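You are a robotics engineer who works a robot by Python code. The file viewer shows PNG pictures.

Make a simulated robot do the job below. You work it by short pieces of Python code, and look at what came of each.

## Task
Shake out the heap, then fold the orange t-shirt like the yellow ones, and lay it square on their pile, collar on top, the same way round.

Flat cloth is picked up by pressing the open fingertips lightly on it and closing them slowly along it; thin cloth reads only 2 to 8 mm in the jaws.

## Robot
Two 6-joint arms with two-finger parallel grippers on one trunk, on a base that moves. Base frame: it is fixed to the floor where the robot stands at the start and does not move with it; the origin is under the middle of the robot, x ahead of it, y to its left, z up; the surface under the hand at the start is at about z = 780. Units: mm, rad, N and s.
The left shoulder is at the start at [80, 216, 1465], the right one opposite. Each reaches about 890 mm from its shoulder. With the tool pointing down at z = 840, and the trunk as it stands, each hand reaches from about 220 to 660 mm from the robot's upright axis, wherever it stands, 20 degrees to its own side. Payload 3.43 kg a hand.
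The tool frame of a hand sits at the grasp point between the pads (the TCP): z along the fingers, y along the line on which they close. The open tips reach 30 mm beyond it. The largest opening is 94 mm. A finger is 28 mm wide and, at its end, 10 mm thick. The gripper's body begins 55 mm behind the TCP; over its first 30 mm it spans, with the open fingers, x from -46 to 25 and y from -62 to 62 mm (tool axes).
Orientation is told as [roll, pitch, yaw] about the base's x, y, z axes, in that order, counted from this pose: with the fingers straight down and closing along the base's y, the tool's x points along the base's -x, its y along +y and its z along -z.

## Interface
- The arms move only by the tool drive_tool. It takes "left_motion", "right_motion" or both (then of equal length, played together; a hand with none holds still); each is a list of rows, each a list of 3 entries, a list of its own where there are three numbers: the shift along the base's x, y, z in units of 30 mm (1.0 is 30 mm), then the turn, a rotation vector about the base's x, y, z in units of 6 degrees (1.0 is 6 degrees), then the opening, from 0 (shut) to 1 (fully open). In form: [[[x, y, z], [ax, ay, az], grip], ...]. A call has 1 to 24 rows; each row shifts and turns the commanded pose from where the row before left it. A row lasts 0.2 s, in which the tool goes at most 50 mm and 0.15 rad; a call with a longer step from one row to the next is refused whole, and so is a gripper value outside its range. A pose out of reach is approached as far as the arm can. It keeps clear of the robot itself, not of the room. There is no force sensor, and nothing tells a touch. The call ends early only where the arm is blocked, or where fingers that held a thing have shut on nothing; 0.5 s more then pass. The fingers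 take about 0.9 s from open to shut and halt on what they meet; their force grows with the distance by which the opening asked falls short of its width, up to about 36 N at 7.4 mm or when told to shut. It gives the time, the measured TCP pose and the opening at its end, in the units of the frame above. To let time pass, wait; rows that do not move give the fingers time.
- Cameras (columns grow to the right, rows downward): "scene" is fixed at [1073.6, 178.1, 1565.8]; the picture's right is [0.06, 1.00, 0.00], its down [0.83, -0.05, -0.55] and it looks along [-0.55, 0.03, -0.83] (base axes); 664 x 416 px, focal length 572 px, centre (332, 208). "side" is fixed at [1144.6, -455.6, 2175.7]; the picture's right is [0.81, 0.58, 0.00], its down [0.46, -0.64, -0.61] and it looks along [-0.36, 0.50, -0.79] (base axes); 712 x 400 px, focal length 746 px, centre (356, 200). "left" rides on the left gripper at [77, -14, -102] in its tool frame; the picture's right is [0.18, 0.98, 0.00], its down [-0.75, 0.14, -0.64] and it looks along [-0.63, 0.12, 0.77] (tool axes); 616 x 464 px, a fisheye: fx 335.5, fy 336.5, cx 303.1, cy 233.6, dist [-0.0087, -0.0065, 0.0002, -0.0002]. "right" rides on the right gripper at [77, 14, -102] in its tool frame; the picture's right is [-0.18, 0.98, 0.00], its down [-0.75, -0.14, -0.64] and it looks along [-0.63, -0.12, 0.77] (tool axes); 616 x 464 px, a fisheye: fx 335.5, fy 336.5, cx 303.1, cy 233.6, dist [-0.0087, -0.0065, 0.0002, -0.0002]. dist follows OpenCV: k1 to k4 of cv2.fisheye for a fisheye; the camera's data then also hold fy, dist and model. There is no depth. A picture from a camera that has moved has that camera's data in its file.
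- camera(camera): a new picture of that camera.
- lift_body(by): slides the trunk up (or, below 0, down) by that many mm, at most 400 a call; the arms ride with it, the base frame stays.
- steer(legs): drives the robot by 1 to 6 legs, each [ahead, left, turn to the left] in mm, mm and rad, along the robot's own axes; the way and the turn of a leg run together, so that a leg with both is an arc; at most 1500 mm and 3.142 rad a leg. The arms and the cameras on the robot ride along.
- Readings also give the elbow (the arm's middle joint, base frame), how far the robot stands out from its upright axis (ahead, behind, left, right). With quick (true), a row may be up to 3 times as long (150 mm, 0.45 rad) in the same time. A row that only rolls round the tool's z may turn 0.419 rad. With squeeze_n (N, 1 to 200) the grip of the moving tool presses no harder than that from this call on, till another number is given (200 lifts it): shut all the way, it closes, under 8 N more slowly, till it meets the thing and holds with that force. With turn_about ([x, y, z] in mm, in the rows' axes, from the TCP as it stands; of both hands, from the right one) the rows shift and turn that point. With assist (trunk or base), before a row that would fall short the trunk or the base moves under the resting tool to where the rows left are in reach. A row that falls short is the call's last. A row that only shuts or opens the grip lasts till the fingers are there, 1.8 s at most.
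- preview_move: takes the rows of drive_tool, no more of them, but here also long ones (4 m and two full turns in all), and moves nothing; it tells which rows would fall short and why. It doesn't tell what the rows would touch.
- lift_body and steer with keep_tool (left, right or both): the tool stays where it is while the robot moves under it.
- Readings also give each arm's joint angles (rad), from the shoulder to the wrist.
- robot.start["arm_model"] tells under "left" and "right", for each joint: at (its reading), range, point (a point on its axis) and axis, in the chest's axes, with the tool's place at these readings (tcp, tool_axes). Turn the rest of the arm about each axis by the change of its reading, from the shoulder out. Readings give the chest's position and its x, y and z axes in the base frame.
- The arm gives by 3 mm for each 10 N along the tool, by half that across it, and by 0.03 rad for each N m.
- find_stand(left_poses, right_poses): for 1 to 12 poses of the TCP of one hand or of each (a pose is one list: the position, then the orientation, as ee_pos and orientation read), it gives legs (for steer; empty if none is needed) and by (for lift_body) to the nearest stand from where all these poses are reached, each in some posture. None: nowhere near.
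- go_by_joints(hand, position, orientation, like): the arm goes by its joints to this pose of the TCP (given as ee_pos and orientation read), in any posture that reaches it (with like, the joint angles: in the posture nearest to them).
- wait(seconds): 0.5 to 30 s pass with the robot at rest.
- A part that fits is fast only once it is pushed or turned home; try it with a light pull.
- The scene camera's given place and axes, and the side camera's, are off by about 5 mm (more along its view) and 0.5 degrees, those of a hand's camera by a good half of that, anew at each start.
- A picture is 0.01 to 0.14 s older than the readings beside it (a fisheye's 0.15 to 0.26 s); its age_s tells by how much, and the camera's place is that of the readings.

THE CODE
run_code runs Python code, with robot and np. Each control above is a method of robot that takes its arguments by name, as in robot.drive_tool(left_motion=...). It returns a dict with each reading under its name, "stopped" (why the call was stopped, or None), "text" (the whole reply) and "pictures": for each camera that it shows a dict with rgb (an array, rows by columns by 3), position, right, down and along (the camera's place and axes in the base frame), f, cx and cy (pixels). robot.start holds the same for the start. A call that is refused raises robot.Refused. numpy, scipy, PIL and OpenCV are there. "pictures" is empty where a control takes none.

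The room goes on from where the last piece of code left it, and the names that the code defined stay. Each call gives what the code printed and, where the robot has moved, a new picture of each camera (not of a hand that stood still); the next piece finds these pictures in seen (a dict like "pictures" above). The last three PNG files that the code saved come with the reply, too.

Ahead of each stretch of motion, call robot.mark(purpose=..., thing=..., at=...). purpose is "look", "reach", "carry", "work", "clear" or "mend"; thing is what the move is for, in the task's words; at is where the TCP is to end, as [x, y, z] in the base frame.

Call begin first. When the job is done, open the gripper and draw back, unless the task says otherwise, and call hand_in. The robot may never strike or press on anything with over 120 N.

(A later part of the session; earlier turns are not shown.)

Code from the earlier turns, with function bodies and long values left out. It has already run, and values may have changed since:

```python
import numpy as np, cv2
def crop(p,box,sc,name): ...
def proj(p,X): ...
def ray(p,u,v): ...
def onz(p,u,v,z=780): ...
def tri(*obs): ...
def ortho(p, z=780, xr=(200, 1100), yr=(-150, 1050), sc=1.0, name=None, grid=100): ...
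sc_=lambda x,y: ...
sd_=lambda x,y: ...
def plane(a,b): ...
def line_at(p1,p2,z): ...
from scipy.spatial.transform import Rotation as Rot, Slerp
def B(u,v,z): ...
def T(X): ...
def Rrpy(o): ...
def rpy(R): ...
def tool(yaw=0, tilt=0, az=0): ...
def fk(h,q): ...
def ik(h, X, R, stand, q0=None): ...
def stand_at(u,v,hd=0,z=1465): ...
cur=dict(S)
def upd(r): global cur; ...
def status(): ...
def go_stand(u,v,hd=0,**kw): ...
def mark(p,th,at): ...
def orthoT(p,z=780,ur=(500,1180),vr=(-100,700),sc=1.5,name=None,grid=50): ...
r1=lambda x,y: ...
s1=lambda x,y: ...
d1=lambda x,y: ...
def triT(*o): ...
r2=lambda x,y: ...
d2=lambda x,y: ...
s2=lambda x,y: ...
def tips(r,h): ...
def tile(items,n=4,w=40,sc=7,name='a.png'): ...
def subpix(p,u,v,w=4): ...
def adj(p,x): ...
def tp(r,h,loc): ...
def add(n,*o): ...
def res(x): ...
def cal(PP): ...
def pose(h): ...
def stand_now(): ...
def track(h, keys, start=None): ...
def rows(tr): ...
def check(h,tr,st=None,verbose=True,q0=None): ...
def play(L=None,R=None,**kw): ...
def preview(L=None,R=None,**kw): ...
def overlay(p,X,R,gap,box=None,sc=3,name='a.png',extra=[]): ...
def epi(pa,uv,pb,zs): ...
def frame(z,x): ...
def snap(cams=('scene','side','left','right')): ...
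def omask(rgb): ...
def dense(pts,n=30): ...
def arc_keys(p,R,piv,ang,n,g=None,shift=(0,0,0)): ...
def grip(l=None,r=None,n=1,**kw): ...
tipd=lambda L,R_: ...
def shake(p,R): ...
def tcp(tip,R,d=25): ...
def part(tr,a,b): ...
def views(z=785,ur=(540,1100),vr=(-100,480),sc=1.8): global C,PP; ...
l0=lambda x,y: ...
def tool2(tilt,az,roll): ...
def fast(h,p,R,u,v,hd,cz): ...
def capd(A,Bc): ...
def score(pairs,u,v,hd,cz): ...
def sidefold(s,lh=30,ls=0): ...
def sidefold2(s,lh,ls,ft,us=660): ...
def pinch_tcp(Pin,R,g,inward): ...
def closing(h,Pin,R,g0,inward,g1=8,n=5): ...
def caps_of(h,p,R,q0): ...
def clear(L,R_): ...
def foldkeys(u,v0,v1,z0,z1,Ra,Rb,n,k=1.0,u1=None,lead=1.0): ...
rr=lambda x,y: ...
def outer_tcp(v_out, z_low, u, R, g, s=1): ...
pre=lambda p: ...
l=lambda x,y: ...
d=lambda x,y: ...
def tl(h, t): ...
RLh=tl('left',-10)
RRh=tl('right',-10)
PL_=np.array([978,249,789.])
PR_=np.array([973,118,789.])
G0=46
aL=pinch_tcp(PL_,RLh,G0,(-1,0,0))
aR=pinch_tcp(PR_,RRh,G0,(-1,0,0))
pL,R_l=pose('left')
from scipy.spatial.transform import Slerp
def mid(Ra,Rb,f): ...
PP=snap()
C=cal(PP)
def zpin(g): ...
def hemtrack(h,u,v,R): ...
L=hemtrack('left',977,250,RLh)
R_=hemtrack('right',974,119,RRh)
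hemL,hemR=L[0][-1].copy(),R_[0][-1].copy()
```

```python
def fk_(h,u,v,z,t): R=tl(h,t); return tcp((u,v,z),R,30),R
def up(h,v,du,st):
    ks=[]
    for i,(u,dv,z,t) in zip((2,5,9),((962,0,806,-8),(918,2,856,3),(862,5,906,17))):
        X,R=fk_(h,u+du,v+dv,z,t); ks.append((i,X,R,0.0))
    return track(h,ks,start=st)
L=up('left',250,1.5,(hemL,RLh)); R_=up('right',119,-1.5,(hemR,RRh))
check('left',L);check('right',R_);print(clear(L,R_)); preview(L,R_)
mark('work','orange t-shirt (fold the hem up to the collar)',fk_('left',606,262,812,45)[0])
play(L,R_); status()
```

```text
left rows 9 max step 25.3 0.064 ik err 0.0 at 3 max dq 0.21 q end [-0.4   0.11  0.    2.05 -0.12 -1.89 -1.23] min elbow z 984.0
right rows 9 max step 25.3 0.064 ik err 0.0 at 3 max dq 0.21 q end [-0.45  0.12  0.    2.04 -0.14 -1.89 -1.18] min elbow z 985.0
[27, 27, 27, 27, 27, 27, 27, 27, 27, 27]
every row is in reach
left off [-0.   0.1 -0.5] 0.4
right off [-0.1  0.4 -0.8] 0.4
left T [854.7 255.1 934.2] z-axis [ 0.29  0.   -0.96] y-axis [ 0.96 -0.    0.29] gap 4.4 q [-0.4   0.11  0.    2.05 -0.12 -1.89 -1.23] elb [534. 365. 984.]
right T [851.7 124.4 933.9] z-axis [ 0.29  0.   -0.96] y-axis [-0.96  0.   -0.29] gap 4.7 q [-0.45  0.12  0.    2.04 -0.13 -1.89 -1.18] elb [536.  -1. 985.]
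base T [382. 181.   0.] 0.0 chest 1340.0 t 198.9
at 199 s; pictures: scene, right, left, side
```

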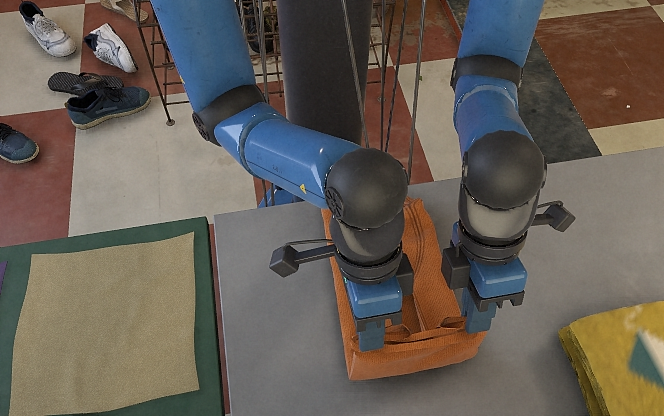

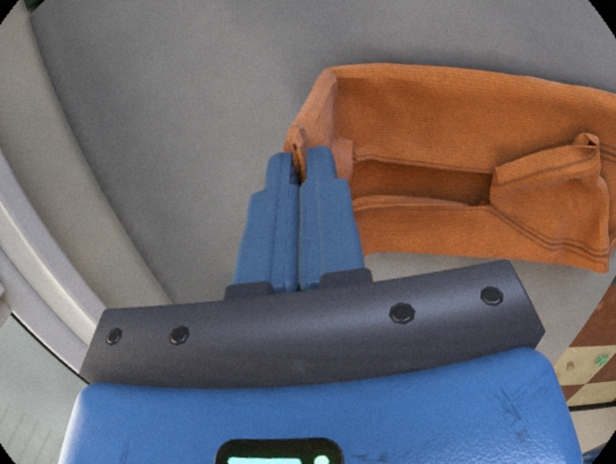

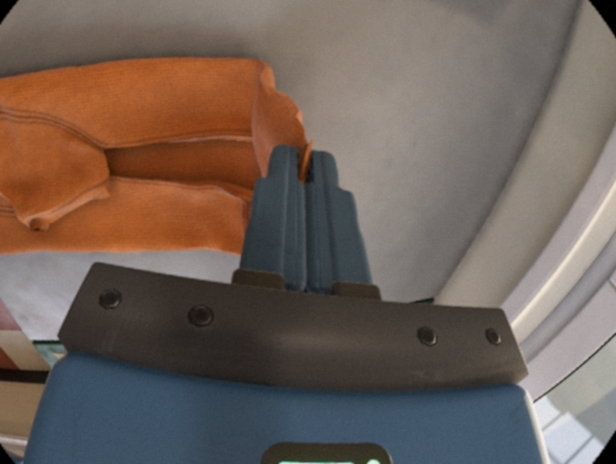

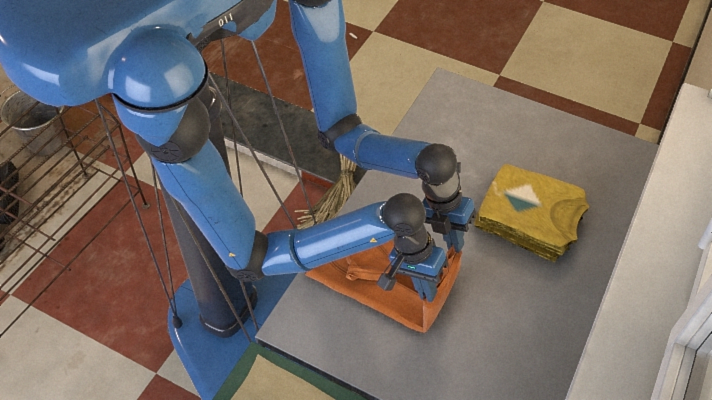

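```python
upd(robot.steer(legs=[[-135,0,0]])); status()
views(z=790,ur=(540,1000),vr=(0,420),sc=2.2)
```

```text
left T [719.5 254.7 934.3] z-axis [ 0.29 -0.   -0.96] y-axis [ 0.96 -0.    0.29] gap 4.4 q [-0.4   0.11  0.    2.06 -0.12 -1.89 -1.23] elb [398. 365. 984.]
right T [716.1 123.9 934. ] z-axis [ 0.29  0.   -0.96] y-axis [-0.96  0.   -0.29] gap 4.7 q [-0.45  0.12  0.    2.04 -0.13 -1.89 -1.18] elb [401.  -1. 985.]
base T [246. 176.   0.] -0.1 chest 1340.0 t 204.3
at 204 s; pictures: scene, right, left, side, a.png, b.png
```

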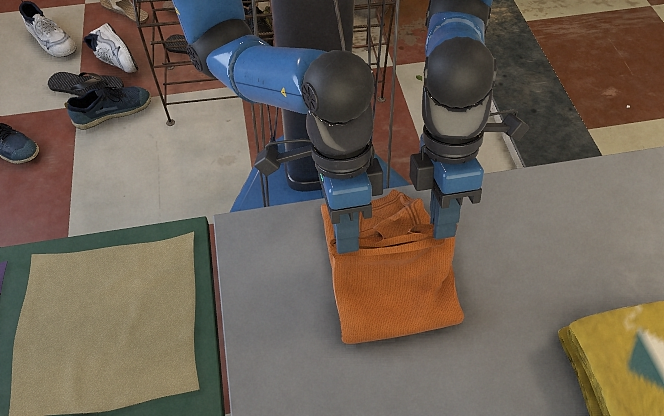

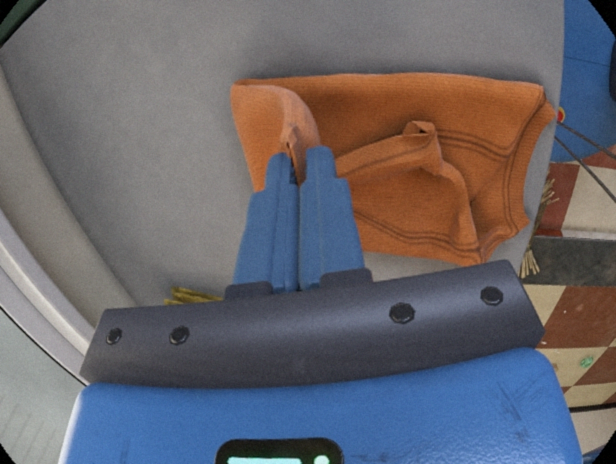

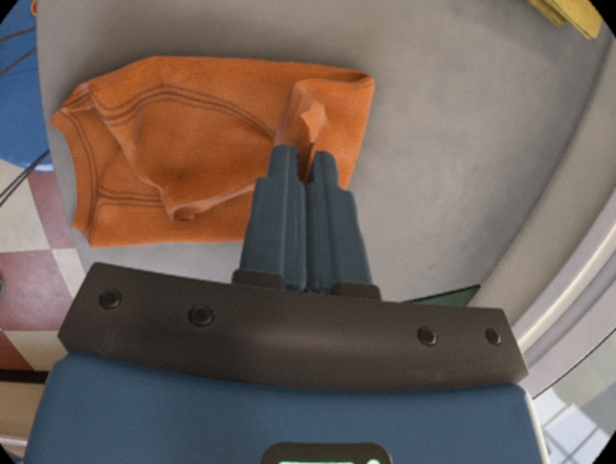

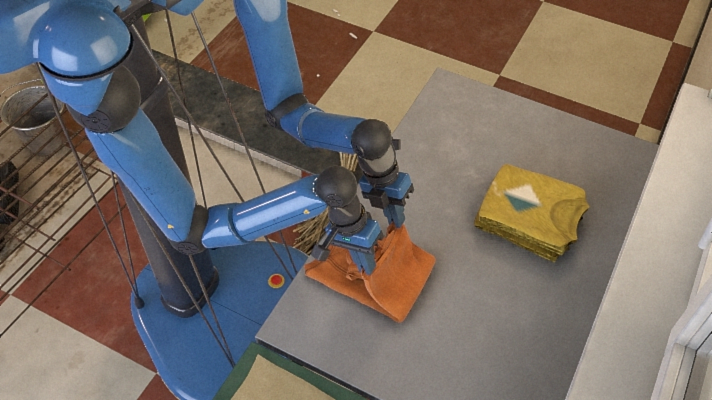

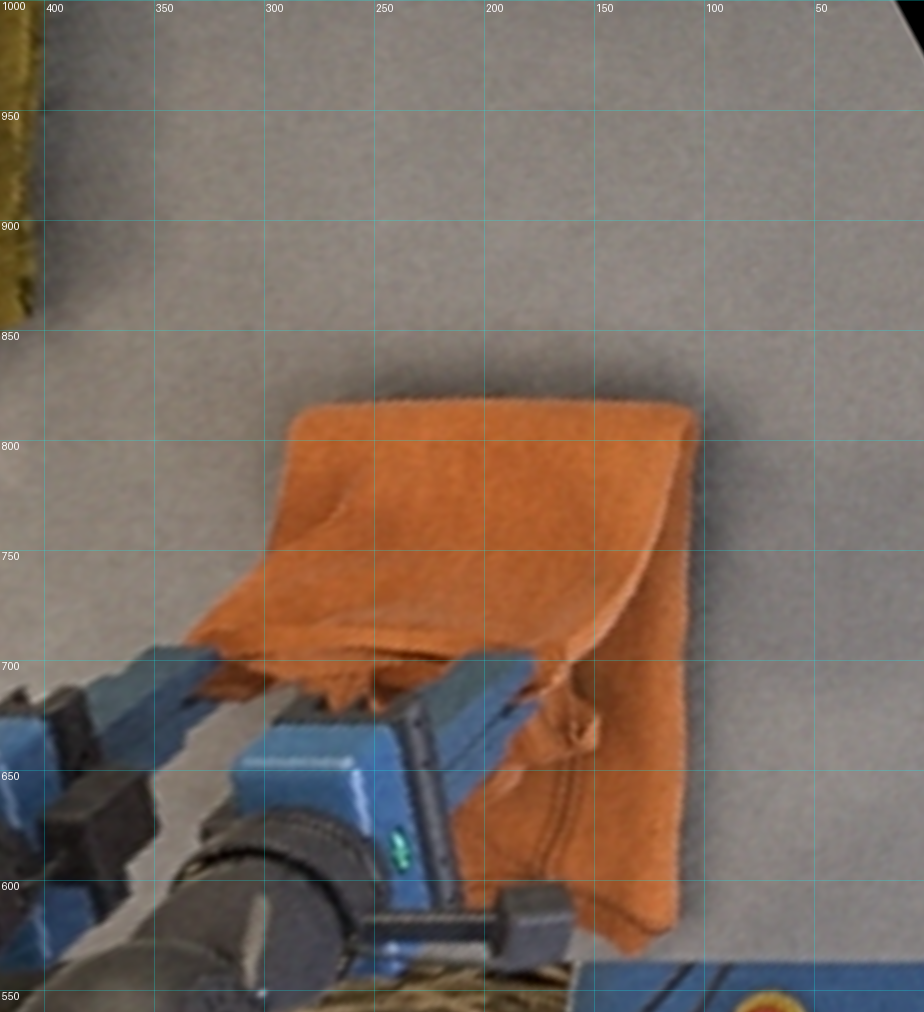

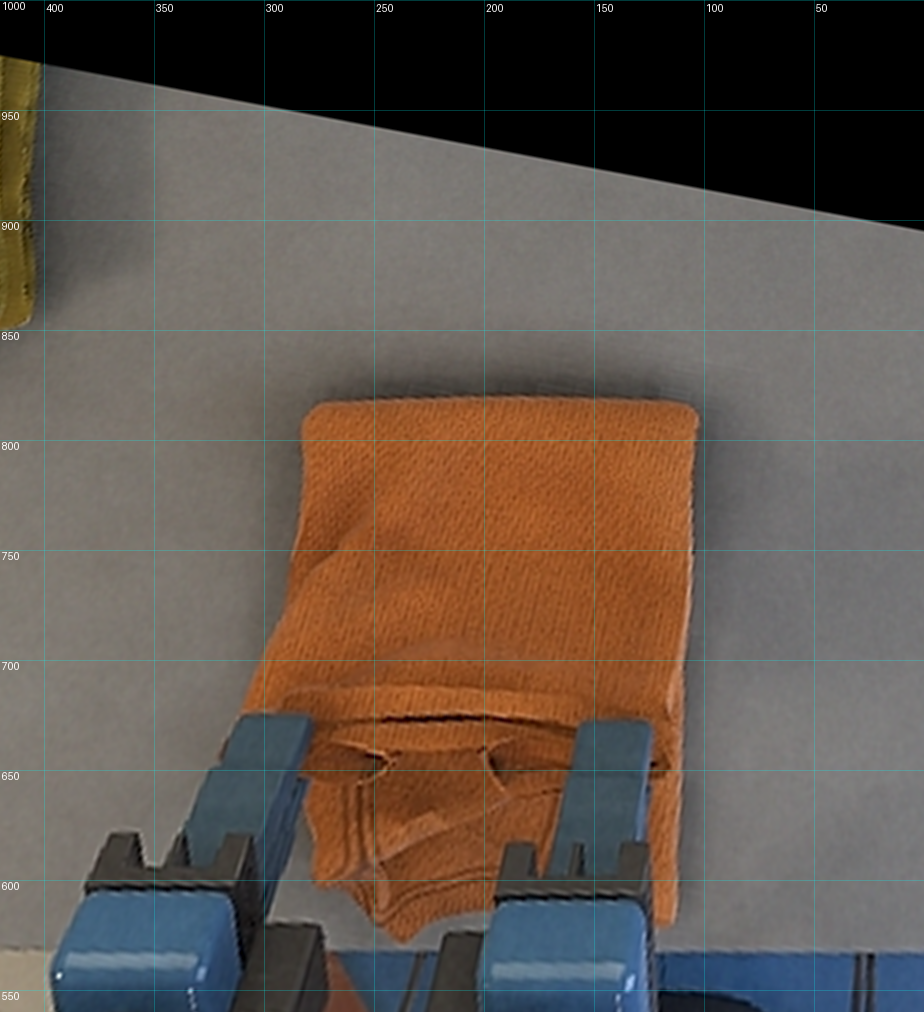

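```python
def down(h,v,du):
    ks=[]
    for i,(u,dv,z,t) in zip((3,6,9,12),((699,9,934,26),(660,11,906,34),(623,12,856,41),(606,12,814,45))):
        X,R=fk_(h,u+du,v+dv,z,t); ks.append((i,X,R,0.0))
    return track(h,ks)
L=down('left',250,2); R_=down('right',119,-1)
check('left',L);check('right',R_);print(clear(L,R_)); 
txt=robot.preview_move(left_motion=rows(L),right_motion=rows(R_))['text']; print(txt)
if 'every row is in reach' in txt:
    play(L,R_); status()
    views(z=800,ur=(540,900),vr=(40,360),sc=2.8)
```

```text
left rows 12 max step 23.6 0.053 ik err 0.0 at 6 max dq 0.1 q end [-0.86 -0.51  0.    2.11 -0.64 -1.12 -0.57] min elbow z 976.0
right rows 12 max step 23.6 0.052 ik err 0.0 at 1 max dq 0.1 q end [-0.99 -0.43  0.    2.07 -0.68 -1.22 -0.49] min elbow z 976.0
[27, 27, 27, 27, 27, 27, 27, 27, 27, 27, 27, 27, 27]
every row is in reach
left off [ 0.4  0.  -0.7] 0.3
right off [ 0.6 -0.1 -0.3] 0.3
left T [587.2 262.  834.5] z-axis [ 0.71 -0.   -0.71] y-axis [0.71 0.   0.71] gap 4.3 q [-0.86 -0.51  0.    2.12 -0.64 -1.12 -0.56] elb [ 236.  506. 1006.]
right T [584.4 130.9 834.9] z-axis [ 0.71  0.01 -0.71] y-axis [-0.71  0.   -0.71] gap 4.5 q [-0.98 -0.44  0.    2.07 -0.68 -1.21 -0.49] elb [ 262. -136.  996.]
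base T [246. 177.   0.] -0.1 chest 1340.0 t 207.4
at 207 s; pictures: scene, right, left, side, a.png, b.png
```

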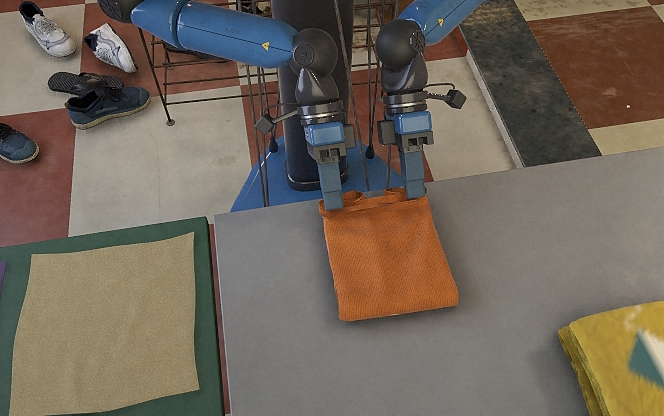

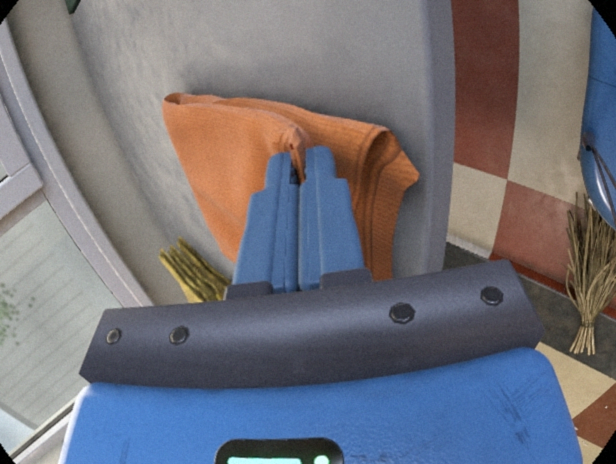

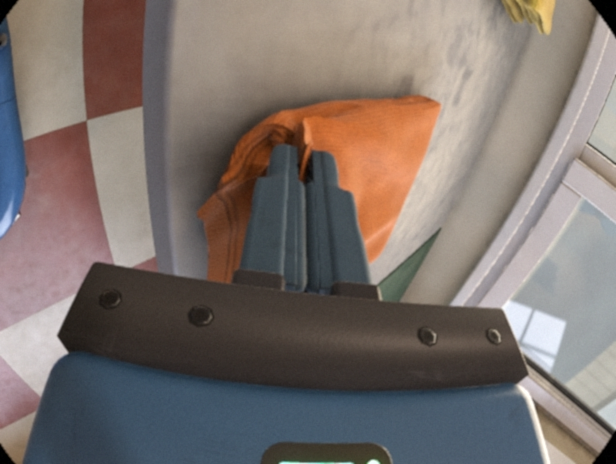

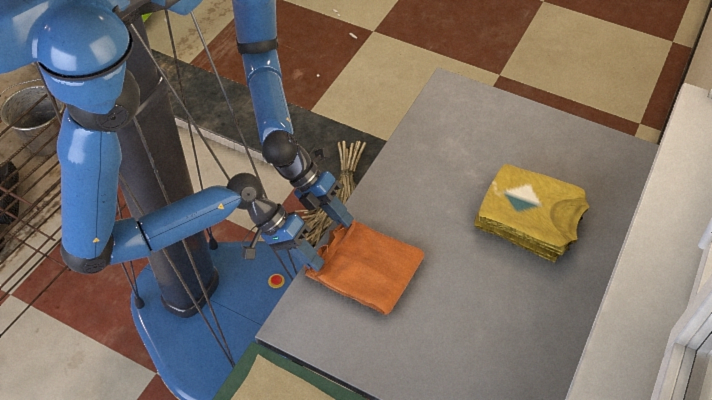

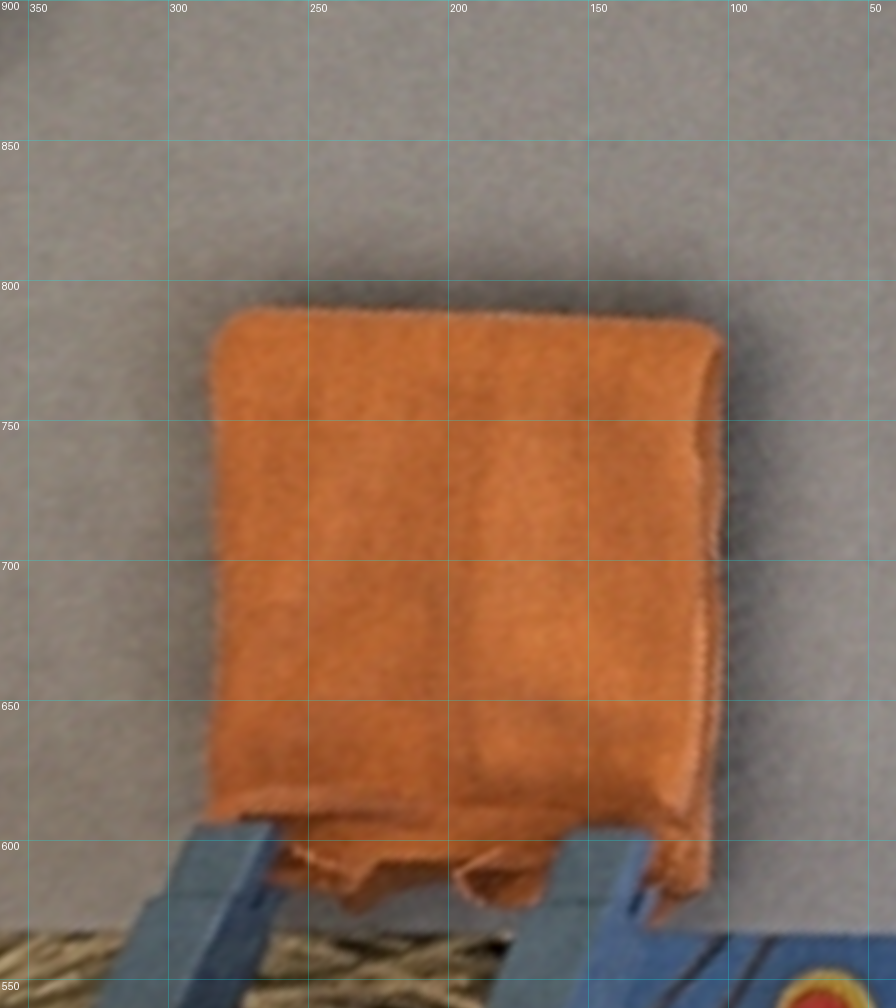

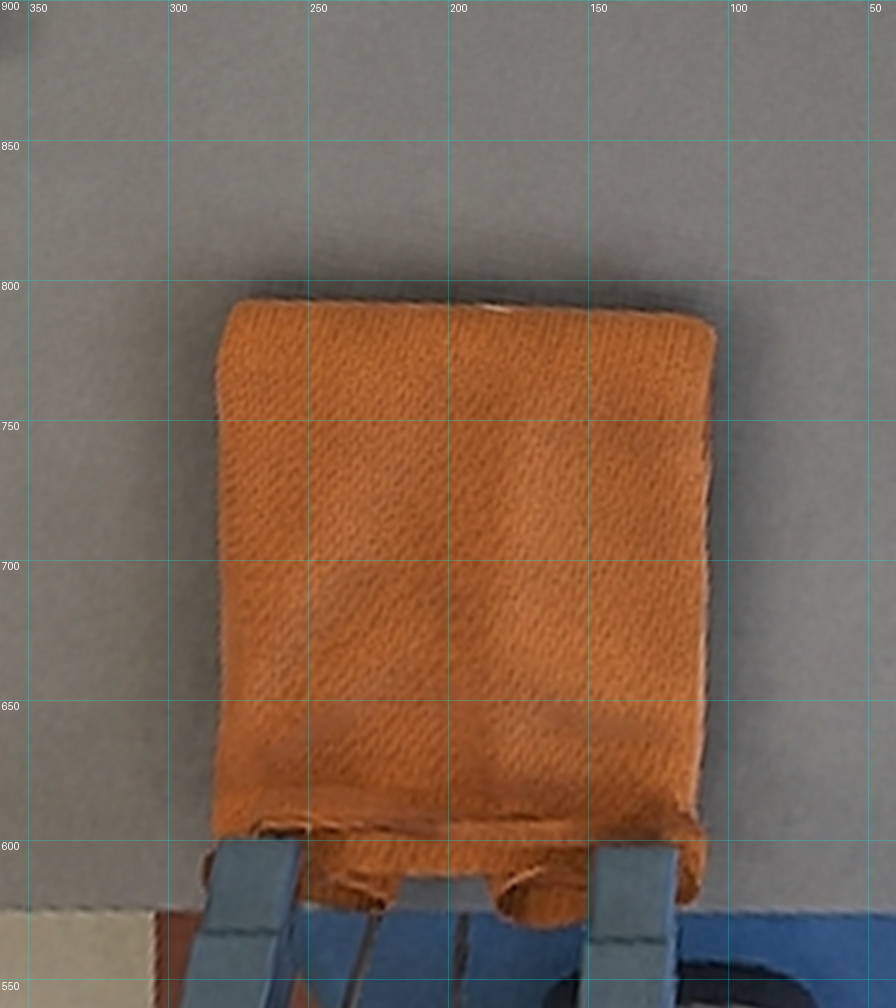

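```python
crop(PP['left'],(170,70,400,260),4,'a.png'); crop(PP['right'],(220,70,450,260),4,'b.png'); crop(PP['scene'],(300,160,450,240),6,'c.png')
```

```text
at 207 s; pictures: a.png, b.png, c.png
```

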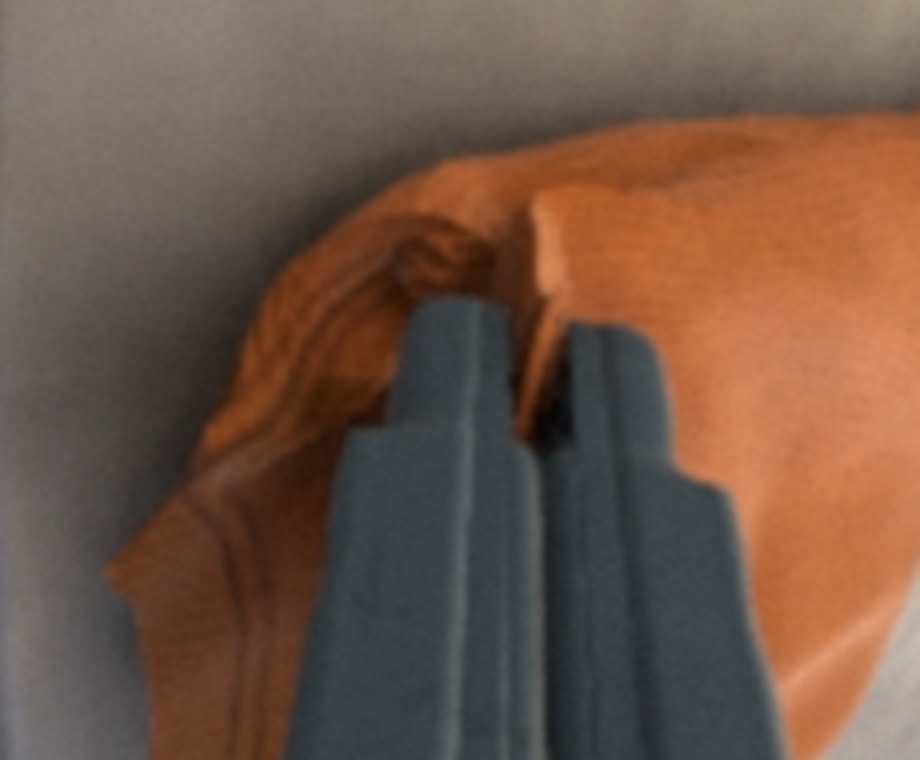

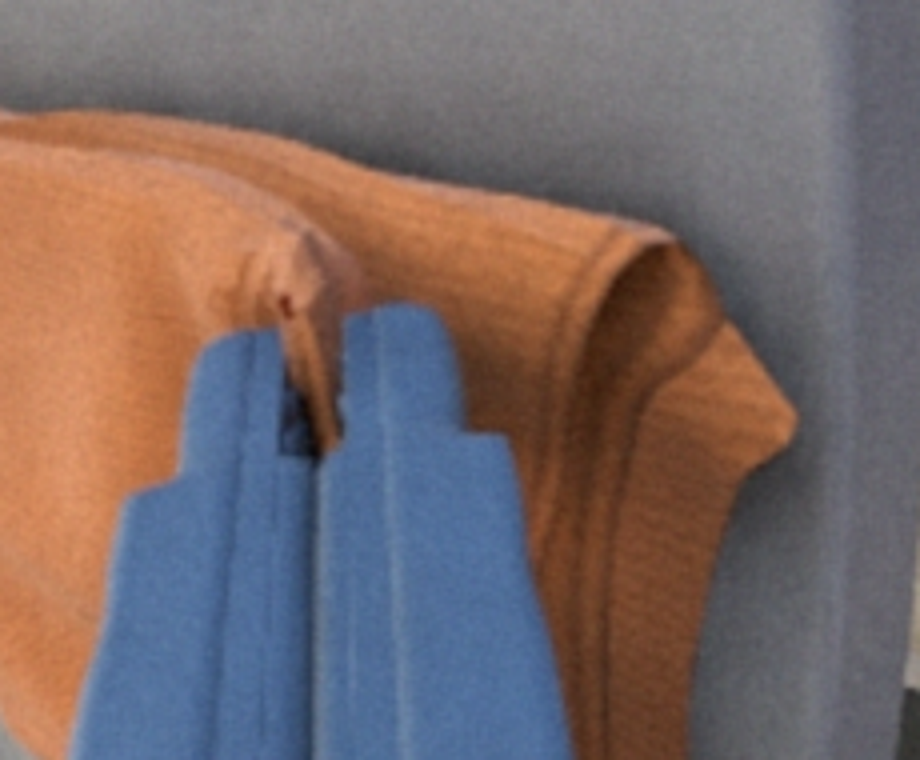

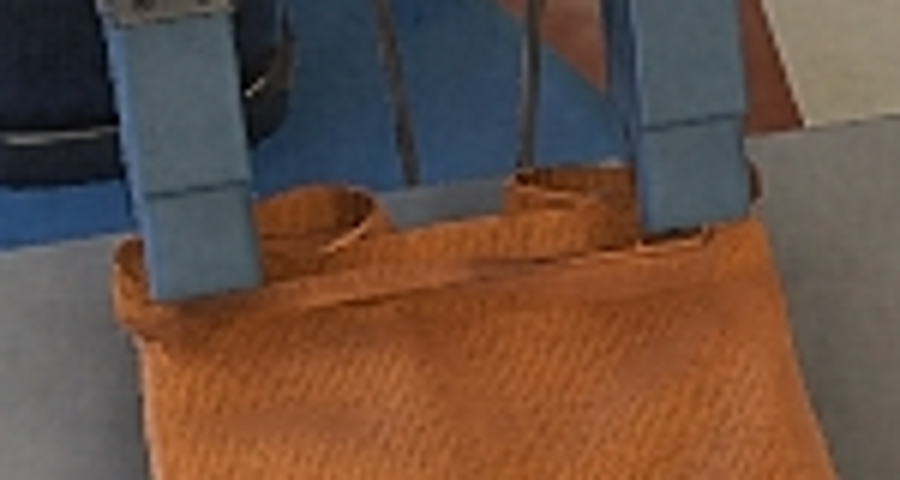

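```python
def rel(h,tr):
    X,R=tr[0][-1],tr[1][-1]; y=np.array([1,0,1])/np.sqrt(2)
    X1=X+y*(24-5)/2+[0,0,-4]
    return track(h,[(3,X1,R,24/94),(4,X1+[-3,0,0],R,24/94),(7,X1+[-34,0,2],R,24/94),(10,X1+[-44,0,36],tl(h,38),34/94)],start=(X,R))
L2=rel('left',L); R2=rel('right',R_)
check('left',L2);check('right',R2)
txt=robot.preview_move(left_motion=rows(L2),right_motion=rows(R2))['text']; print(txt)
if 'every row is in reach' in txt:
    mark('clear','orange t-shirt',L2[0][-1])
    play(L2,R2); status()
    views(z=800,ur=(540,900),vr=(40,360),sc=2.8)
```

```text
left rows 10 max step 16.0 0.041 ik err 0.0 at 1 max dq 0.07 q end [-0.95 -0.54  0.    2.31 -0.54 -1.37 -0.61] min elbow z 1004.0
right rows 10 max step 16.0 0.041 ik err 0.0 at 1 max dq 0.07 q end [-1.07 -0.46  0.    2.26 -0.57 -1.46 -0.54] min elbow z 995.0
right hand would fall short: row 7 (row 7: the arm would meet the robot's body; short by 4.0 mm and 0.0 rad; another posture of the arm reaches the last pose; with assist the robot looks for a place from which the rows are in reach)
at 211 s; pictures: scene, side
```

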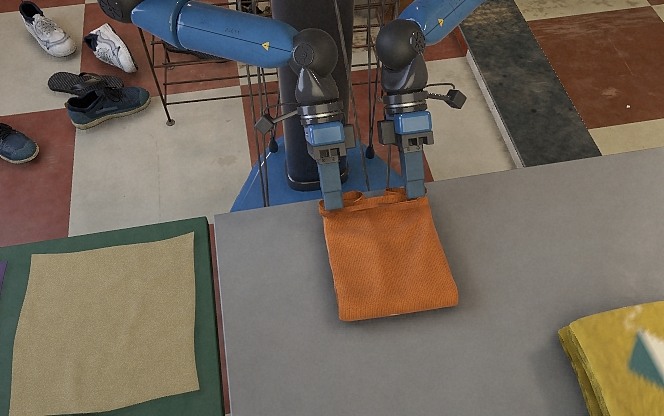

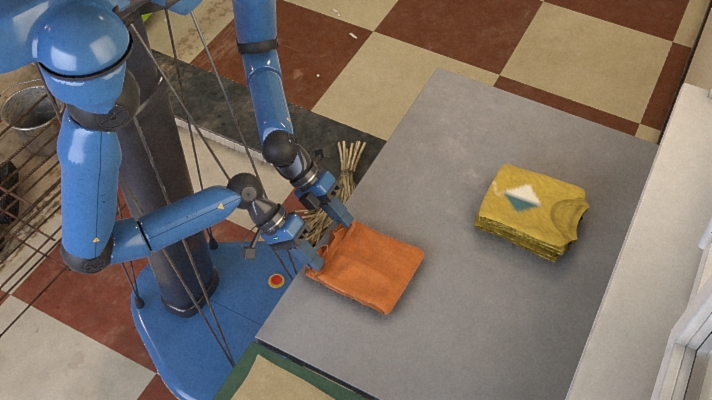

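```python
def rel(h,tr,du):
    X,R=tr[0][-1],tr[1][-1]; v=X[1]; ks=[]
    for i,(u,z,t,g) in zip((3,6,9,12),((621,821,36,22),(606,812,20,22),(578,809,12,22),(574,852,8,34))):
        Rk=tl(h,t); ks.append((i,pinch_tcp((u+du,v,z),Rk,g,(1,0,0)),Rk,g/94))
    return track(h,ks,start=(X,R))
L2=rel('left',L,2); R2=rel('right',R_,-1)
check('left',L2);check('right',R2); print(L2[0].round())
txt=robot.preview_move(left_motion=rows(L2),right_motion=rows(R2))['text']; print(txt)
if 'every row is in reach' in txt:
    mark('clear','orange t-shirt',L2[0][-1])
    play(L2,R2); status()
    views(z=800,ur=(540,900),vr=(40,360),sc=2.8)
```

```text
left rows 12 max step 20.9 0.093 ik err 0.0 at 7 max dq 0.1 q end [-0.59 -0.28  0.    2.29 -0.08 -1.89 -1.01] min elbow z 982.0
right rows 12 max step 20.9 0.093 ik err 0.0 at 12 max dq 0.09 q end [-0.71 -0.23  0.    2.24 -0.1  -1.91 -0.9 ] min elbow z 979.0
[[587. 262. 835.]
 [592. 262. 837.]
 [595. 262. 838.]
 [596. 262. 839.]
 [595. 262. 838.]
 [592. 262. 837.]
 [587. 262. 836.]
 [580. 262. 836.]
 [570. 262. 836.]
 [563. 262. 836.]
 [559. 262. 842.]
 [556. 262. 858.]
 [555. 262. 879.]]
every row is in reach
left off [ 0.4 -0.2 -0. ] 0.3
right off [ 0.4 -0.7 -0. ] 0.3
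left T [555.4 261.8 879.3] z-axis [ 0.14 -0.   -0.99] y-axis [ 0.99 -0.    0.14] gap 33.7 q [-0.59 -0.28  0.    2.29 -0.08 -1.88 -1.01] elb [274. 432. 982.]
right T [552.4 130.3 879.3] z-axis [ 0.14  0.   -0.99] y-axis [-0.99 -0.   -0.14] gap 34.1 q [-0.71 -0.23  0.    2.25 -0.09 -1.91 -0.91] elb [293. -66. 979.]
base T [246. 177.   0.] -0.1 chest 1339.9 t 214.3
at 214 s; pictures: scene, right, left, side, a.png, b.png
```

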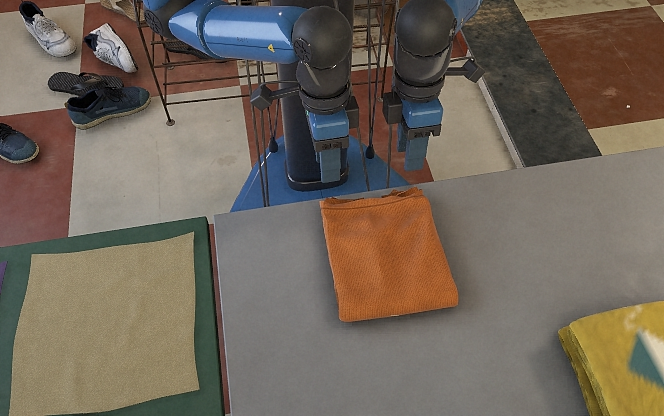

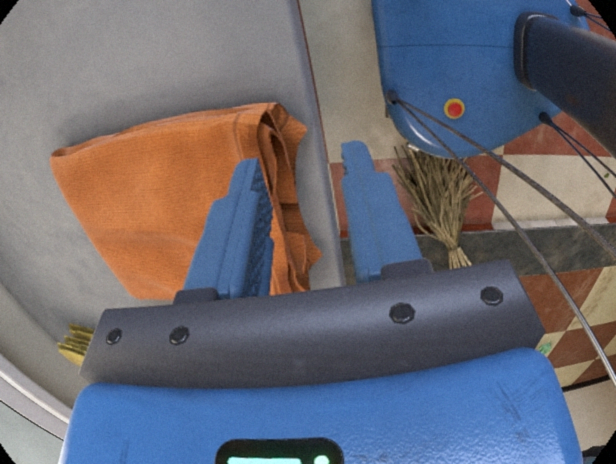

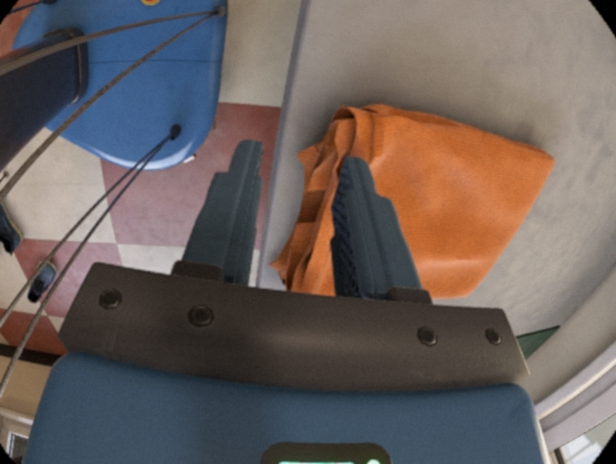

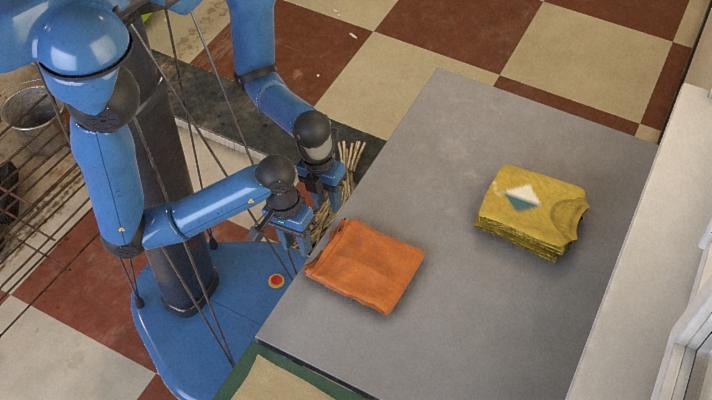

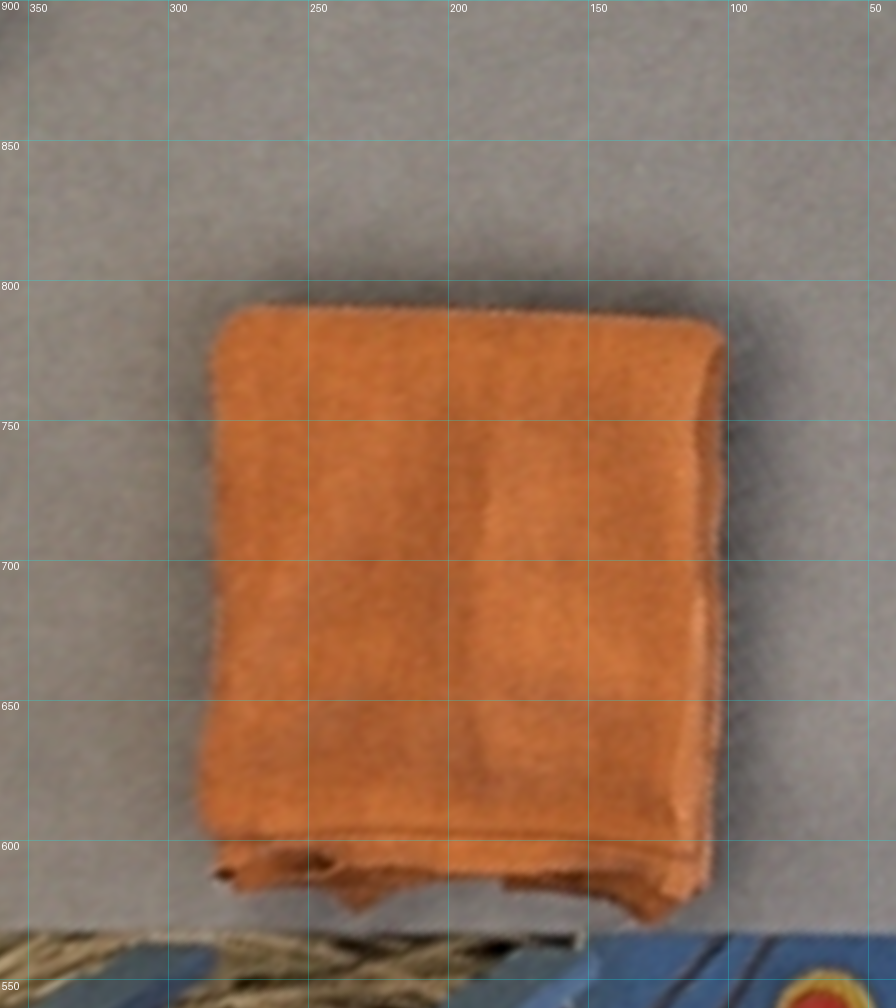

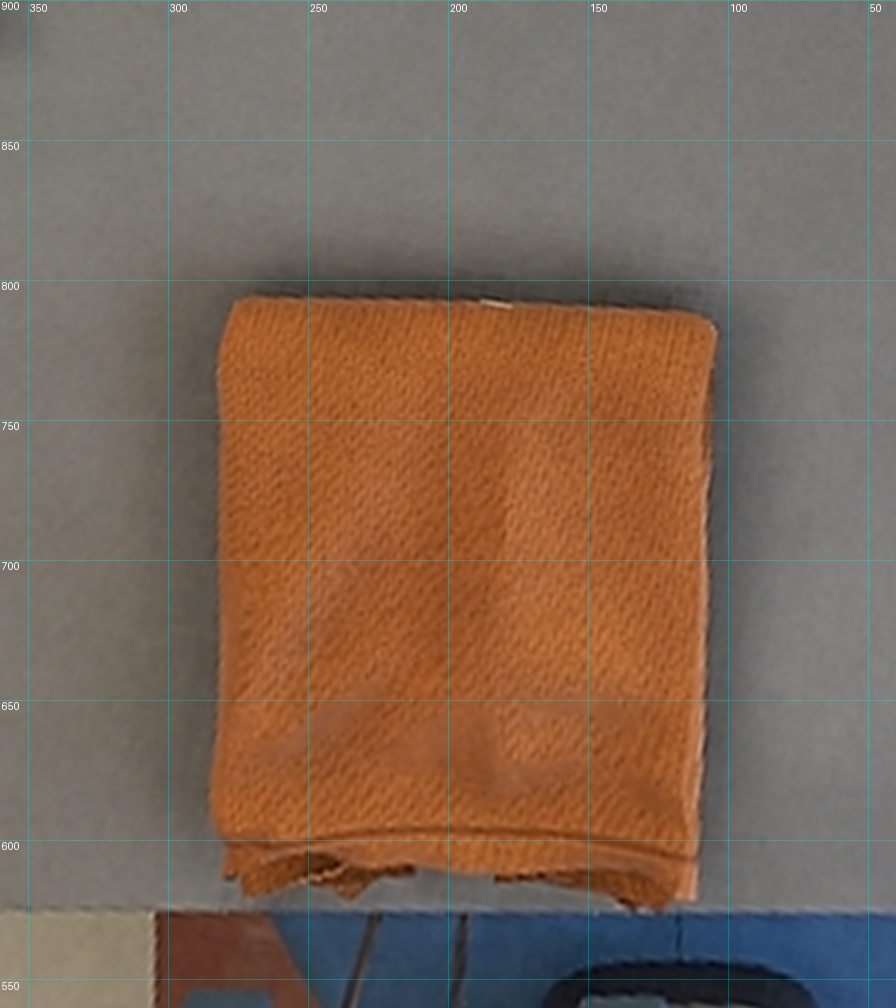

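```python
print(cur['text'])
orthoT(C['side'],z=30,ur=(-100,800),vr=(-200,900),sc=0.9,name='a.png',grid=100)
orthoT(C['right'],z=30,ur=(-100,800),vr=(-200,900),sc=0.9,name='b.png',grid=100)
orthoT(C['left'],z=30,ur=(-100,800),vr=(-200,900),sc=0.9,name='c.png',grid=100)
```

```text
clock: 214.3
left_ee_pos: [514.7, 334.8, 879.3]
left_orientation: [0.141, -0.003, -1.438]
left_finger_gap: 33.7
left_joint angles: [-0.588, -0.284, 0.0, 2.292, -0.079, -1.885, -1.012]
left_elbow: [213.0, 465.0, 982.0]
right_ee_pos: [529.6, 204.1, 879.3]
right_orientation: [-0.14, -0.003, 1.711]
right_finger_gap: 34.1
right_joint angles: [-0.707, -0.229, 0.0, 2.246, -0.093, -1.906, -0.906]
right_elbow: [299.0, -26.0, 979.0]
left joints allow a turn about the tool's z of: [1.92, -4.014]
right joints allow a turn about the tool's z of: [3.84, -2.094]
trunk travel left (down, up): [-672.0, 168.0]
robot x, y, heading: [219.9, 208.3, 0.134]
stands out: [350.0, 380.0, 340.0, 340.0]
chest position: [222.4, 211.8, 1339.9]
chest axes: [[0.9911, 0.133, 0.0], [-0.133, 0.9911, 0.0], [0.0, 0.0, 1.0]]
at 214 s; pictures: a.png, b.png, c.png
```

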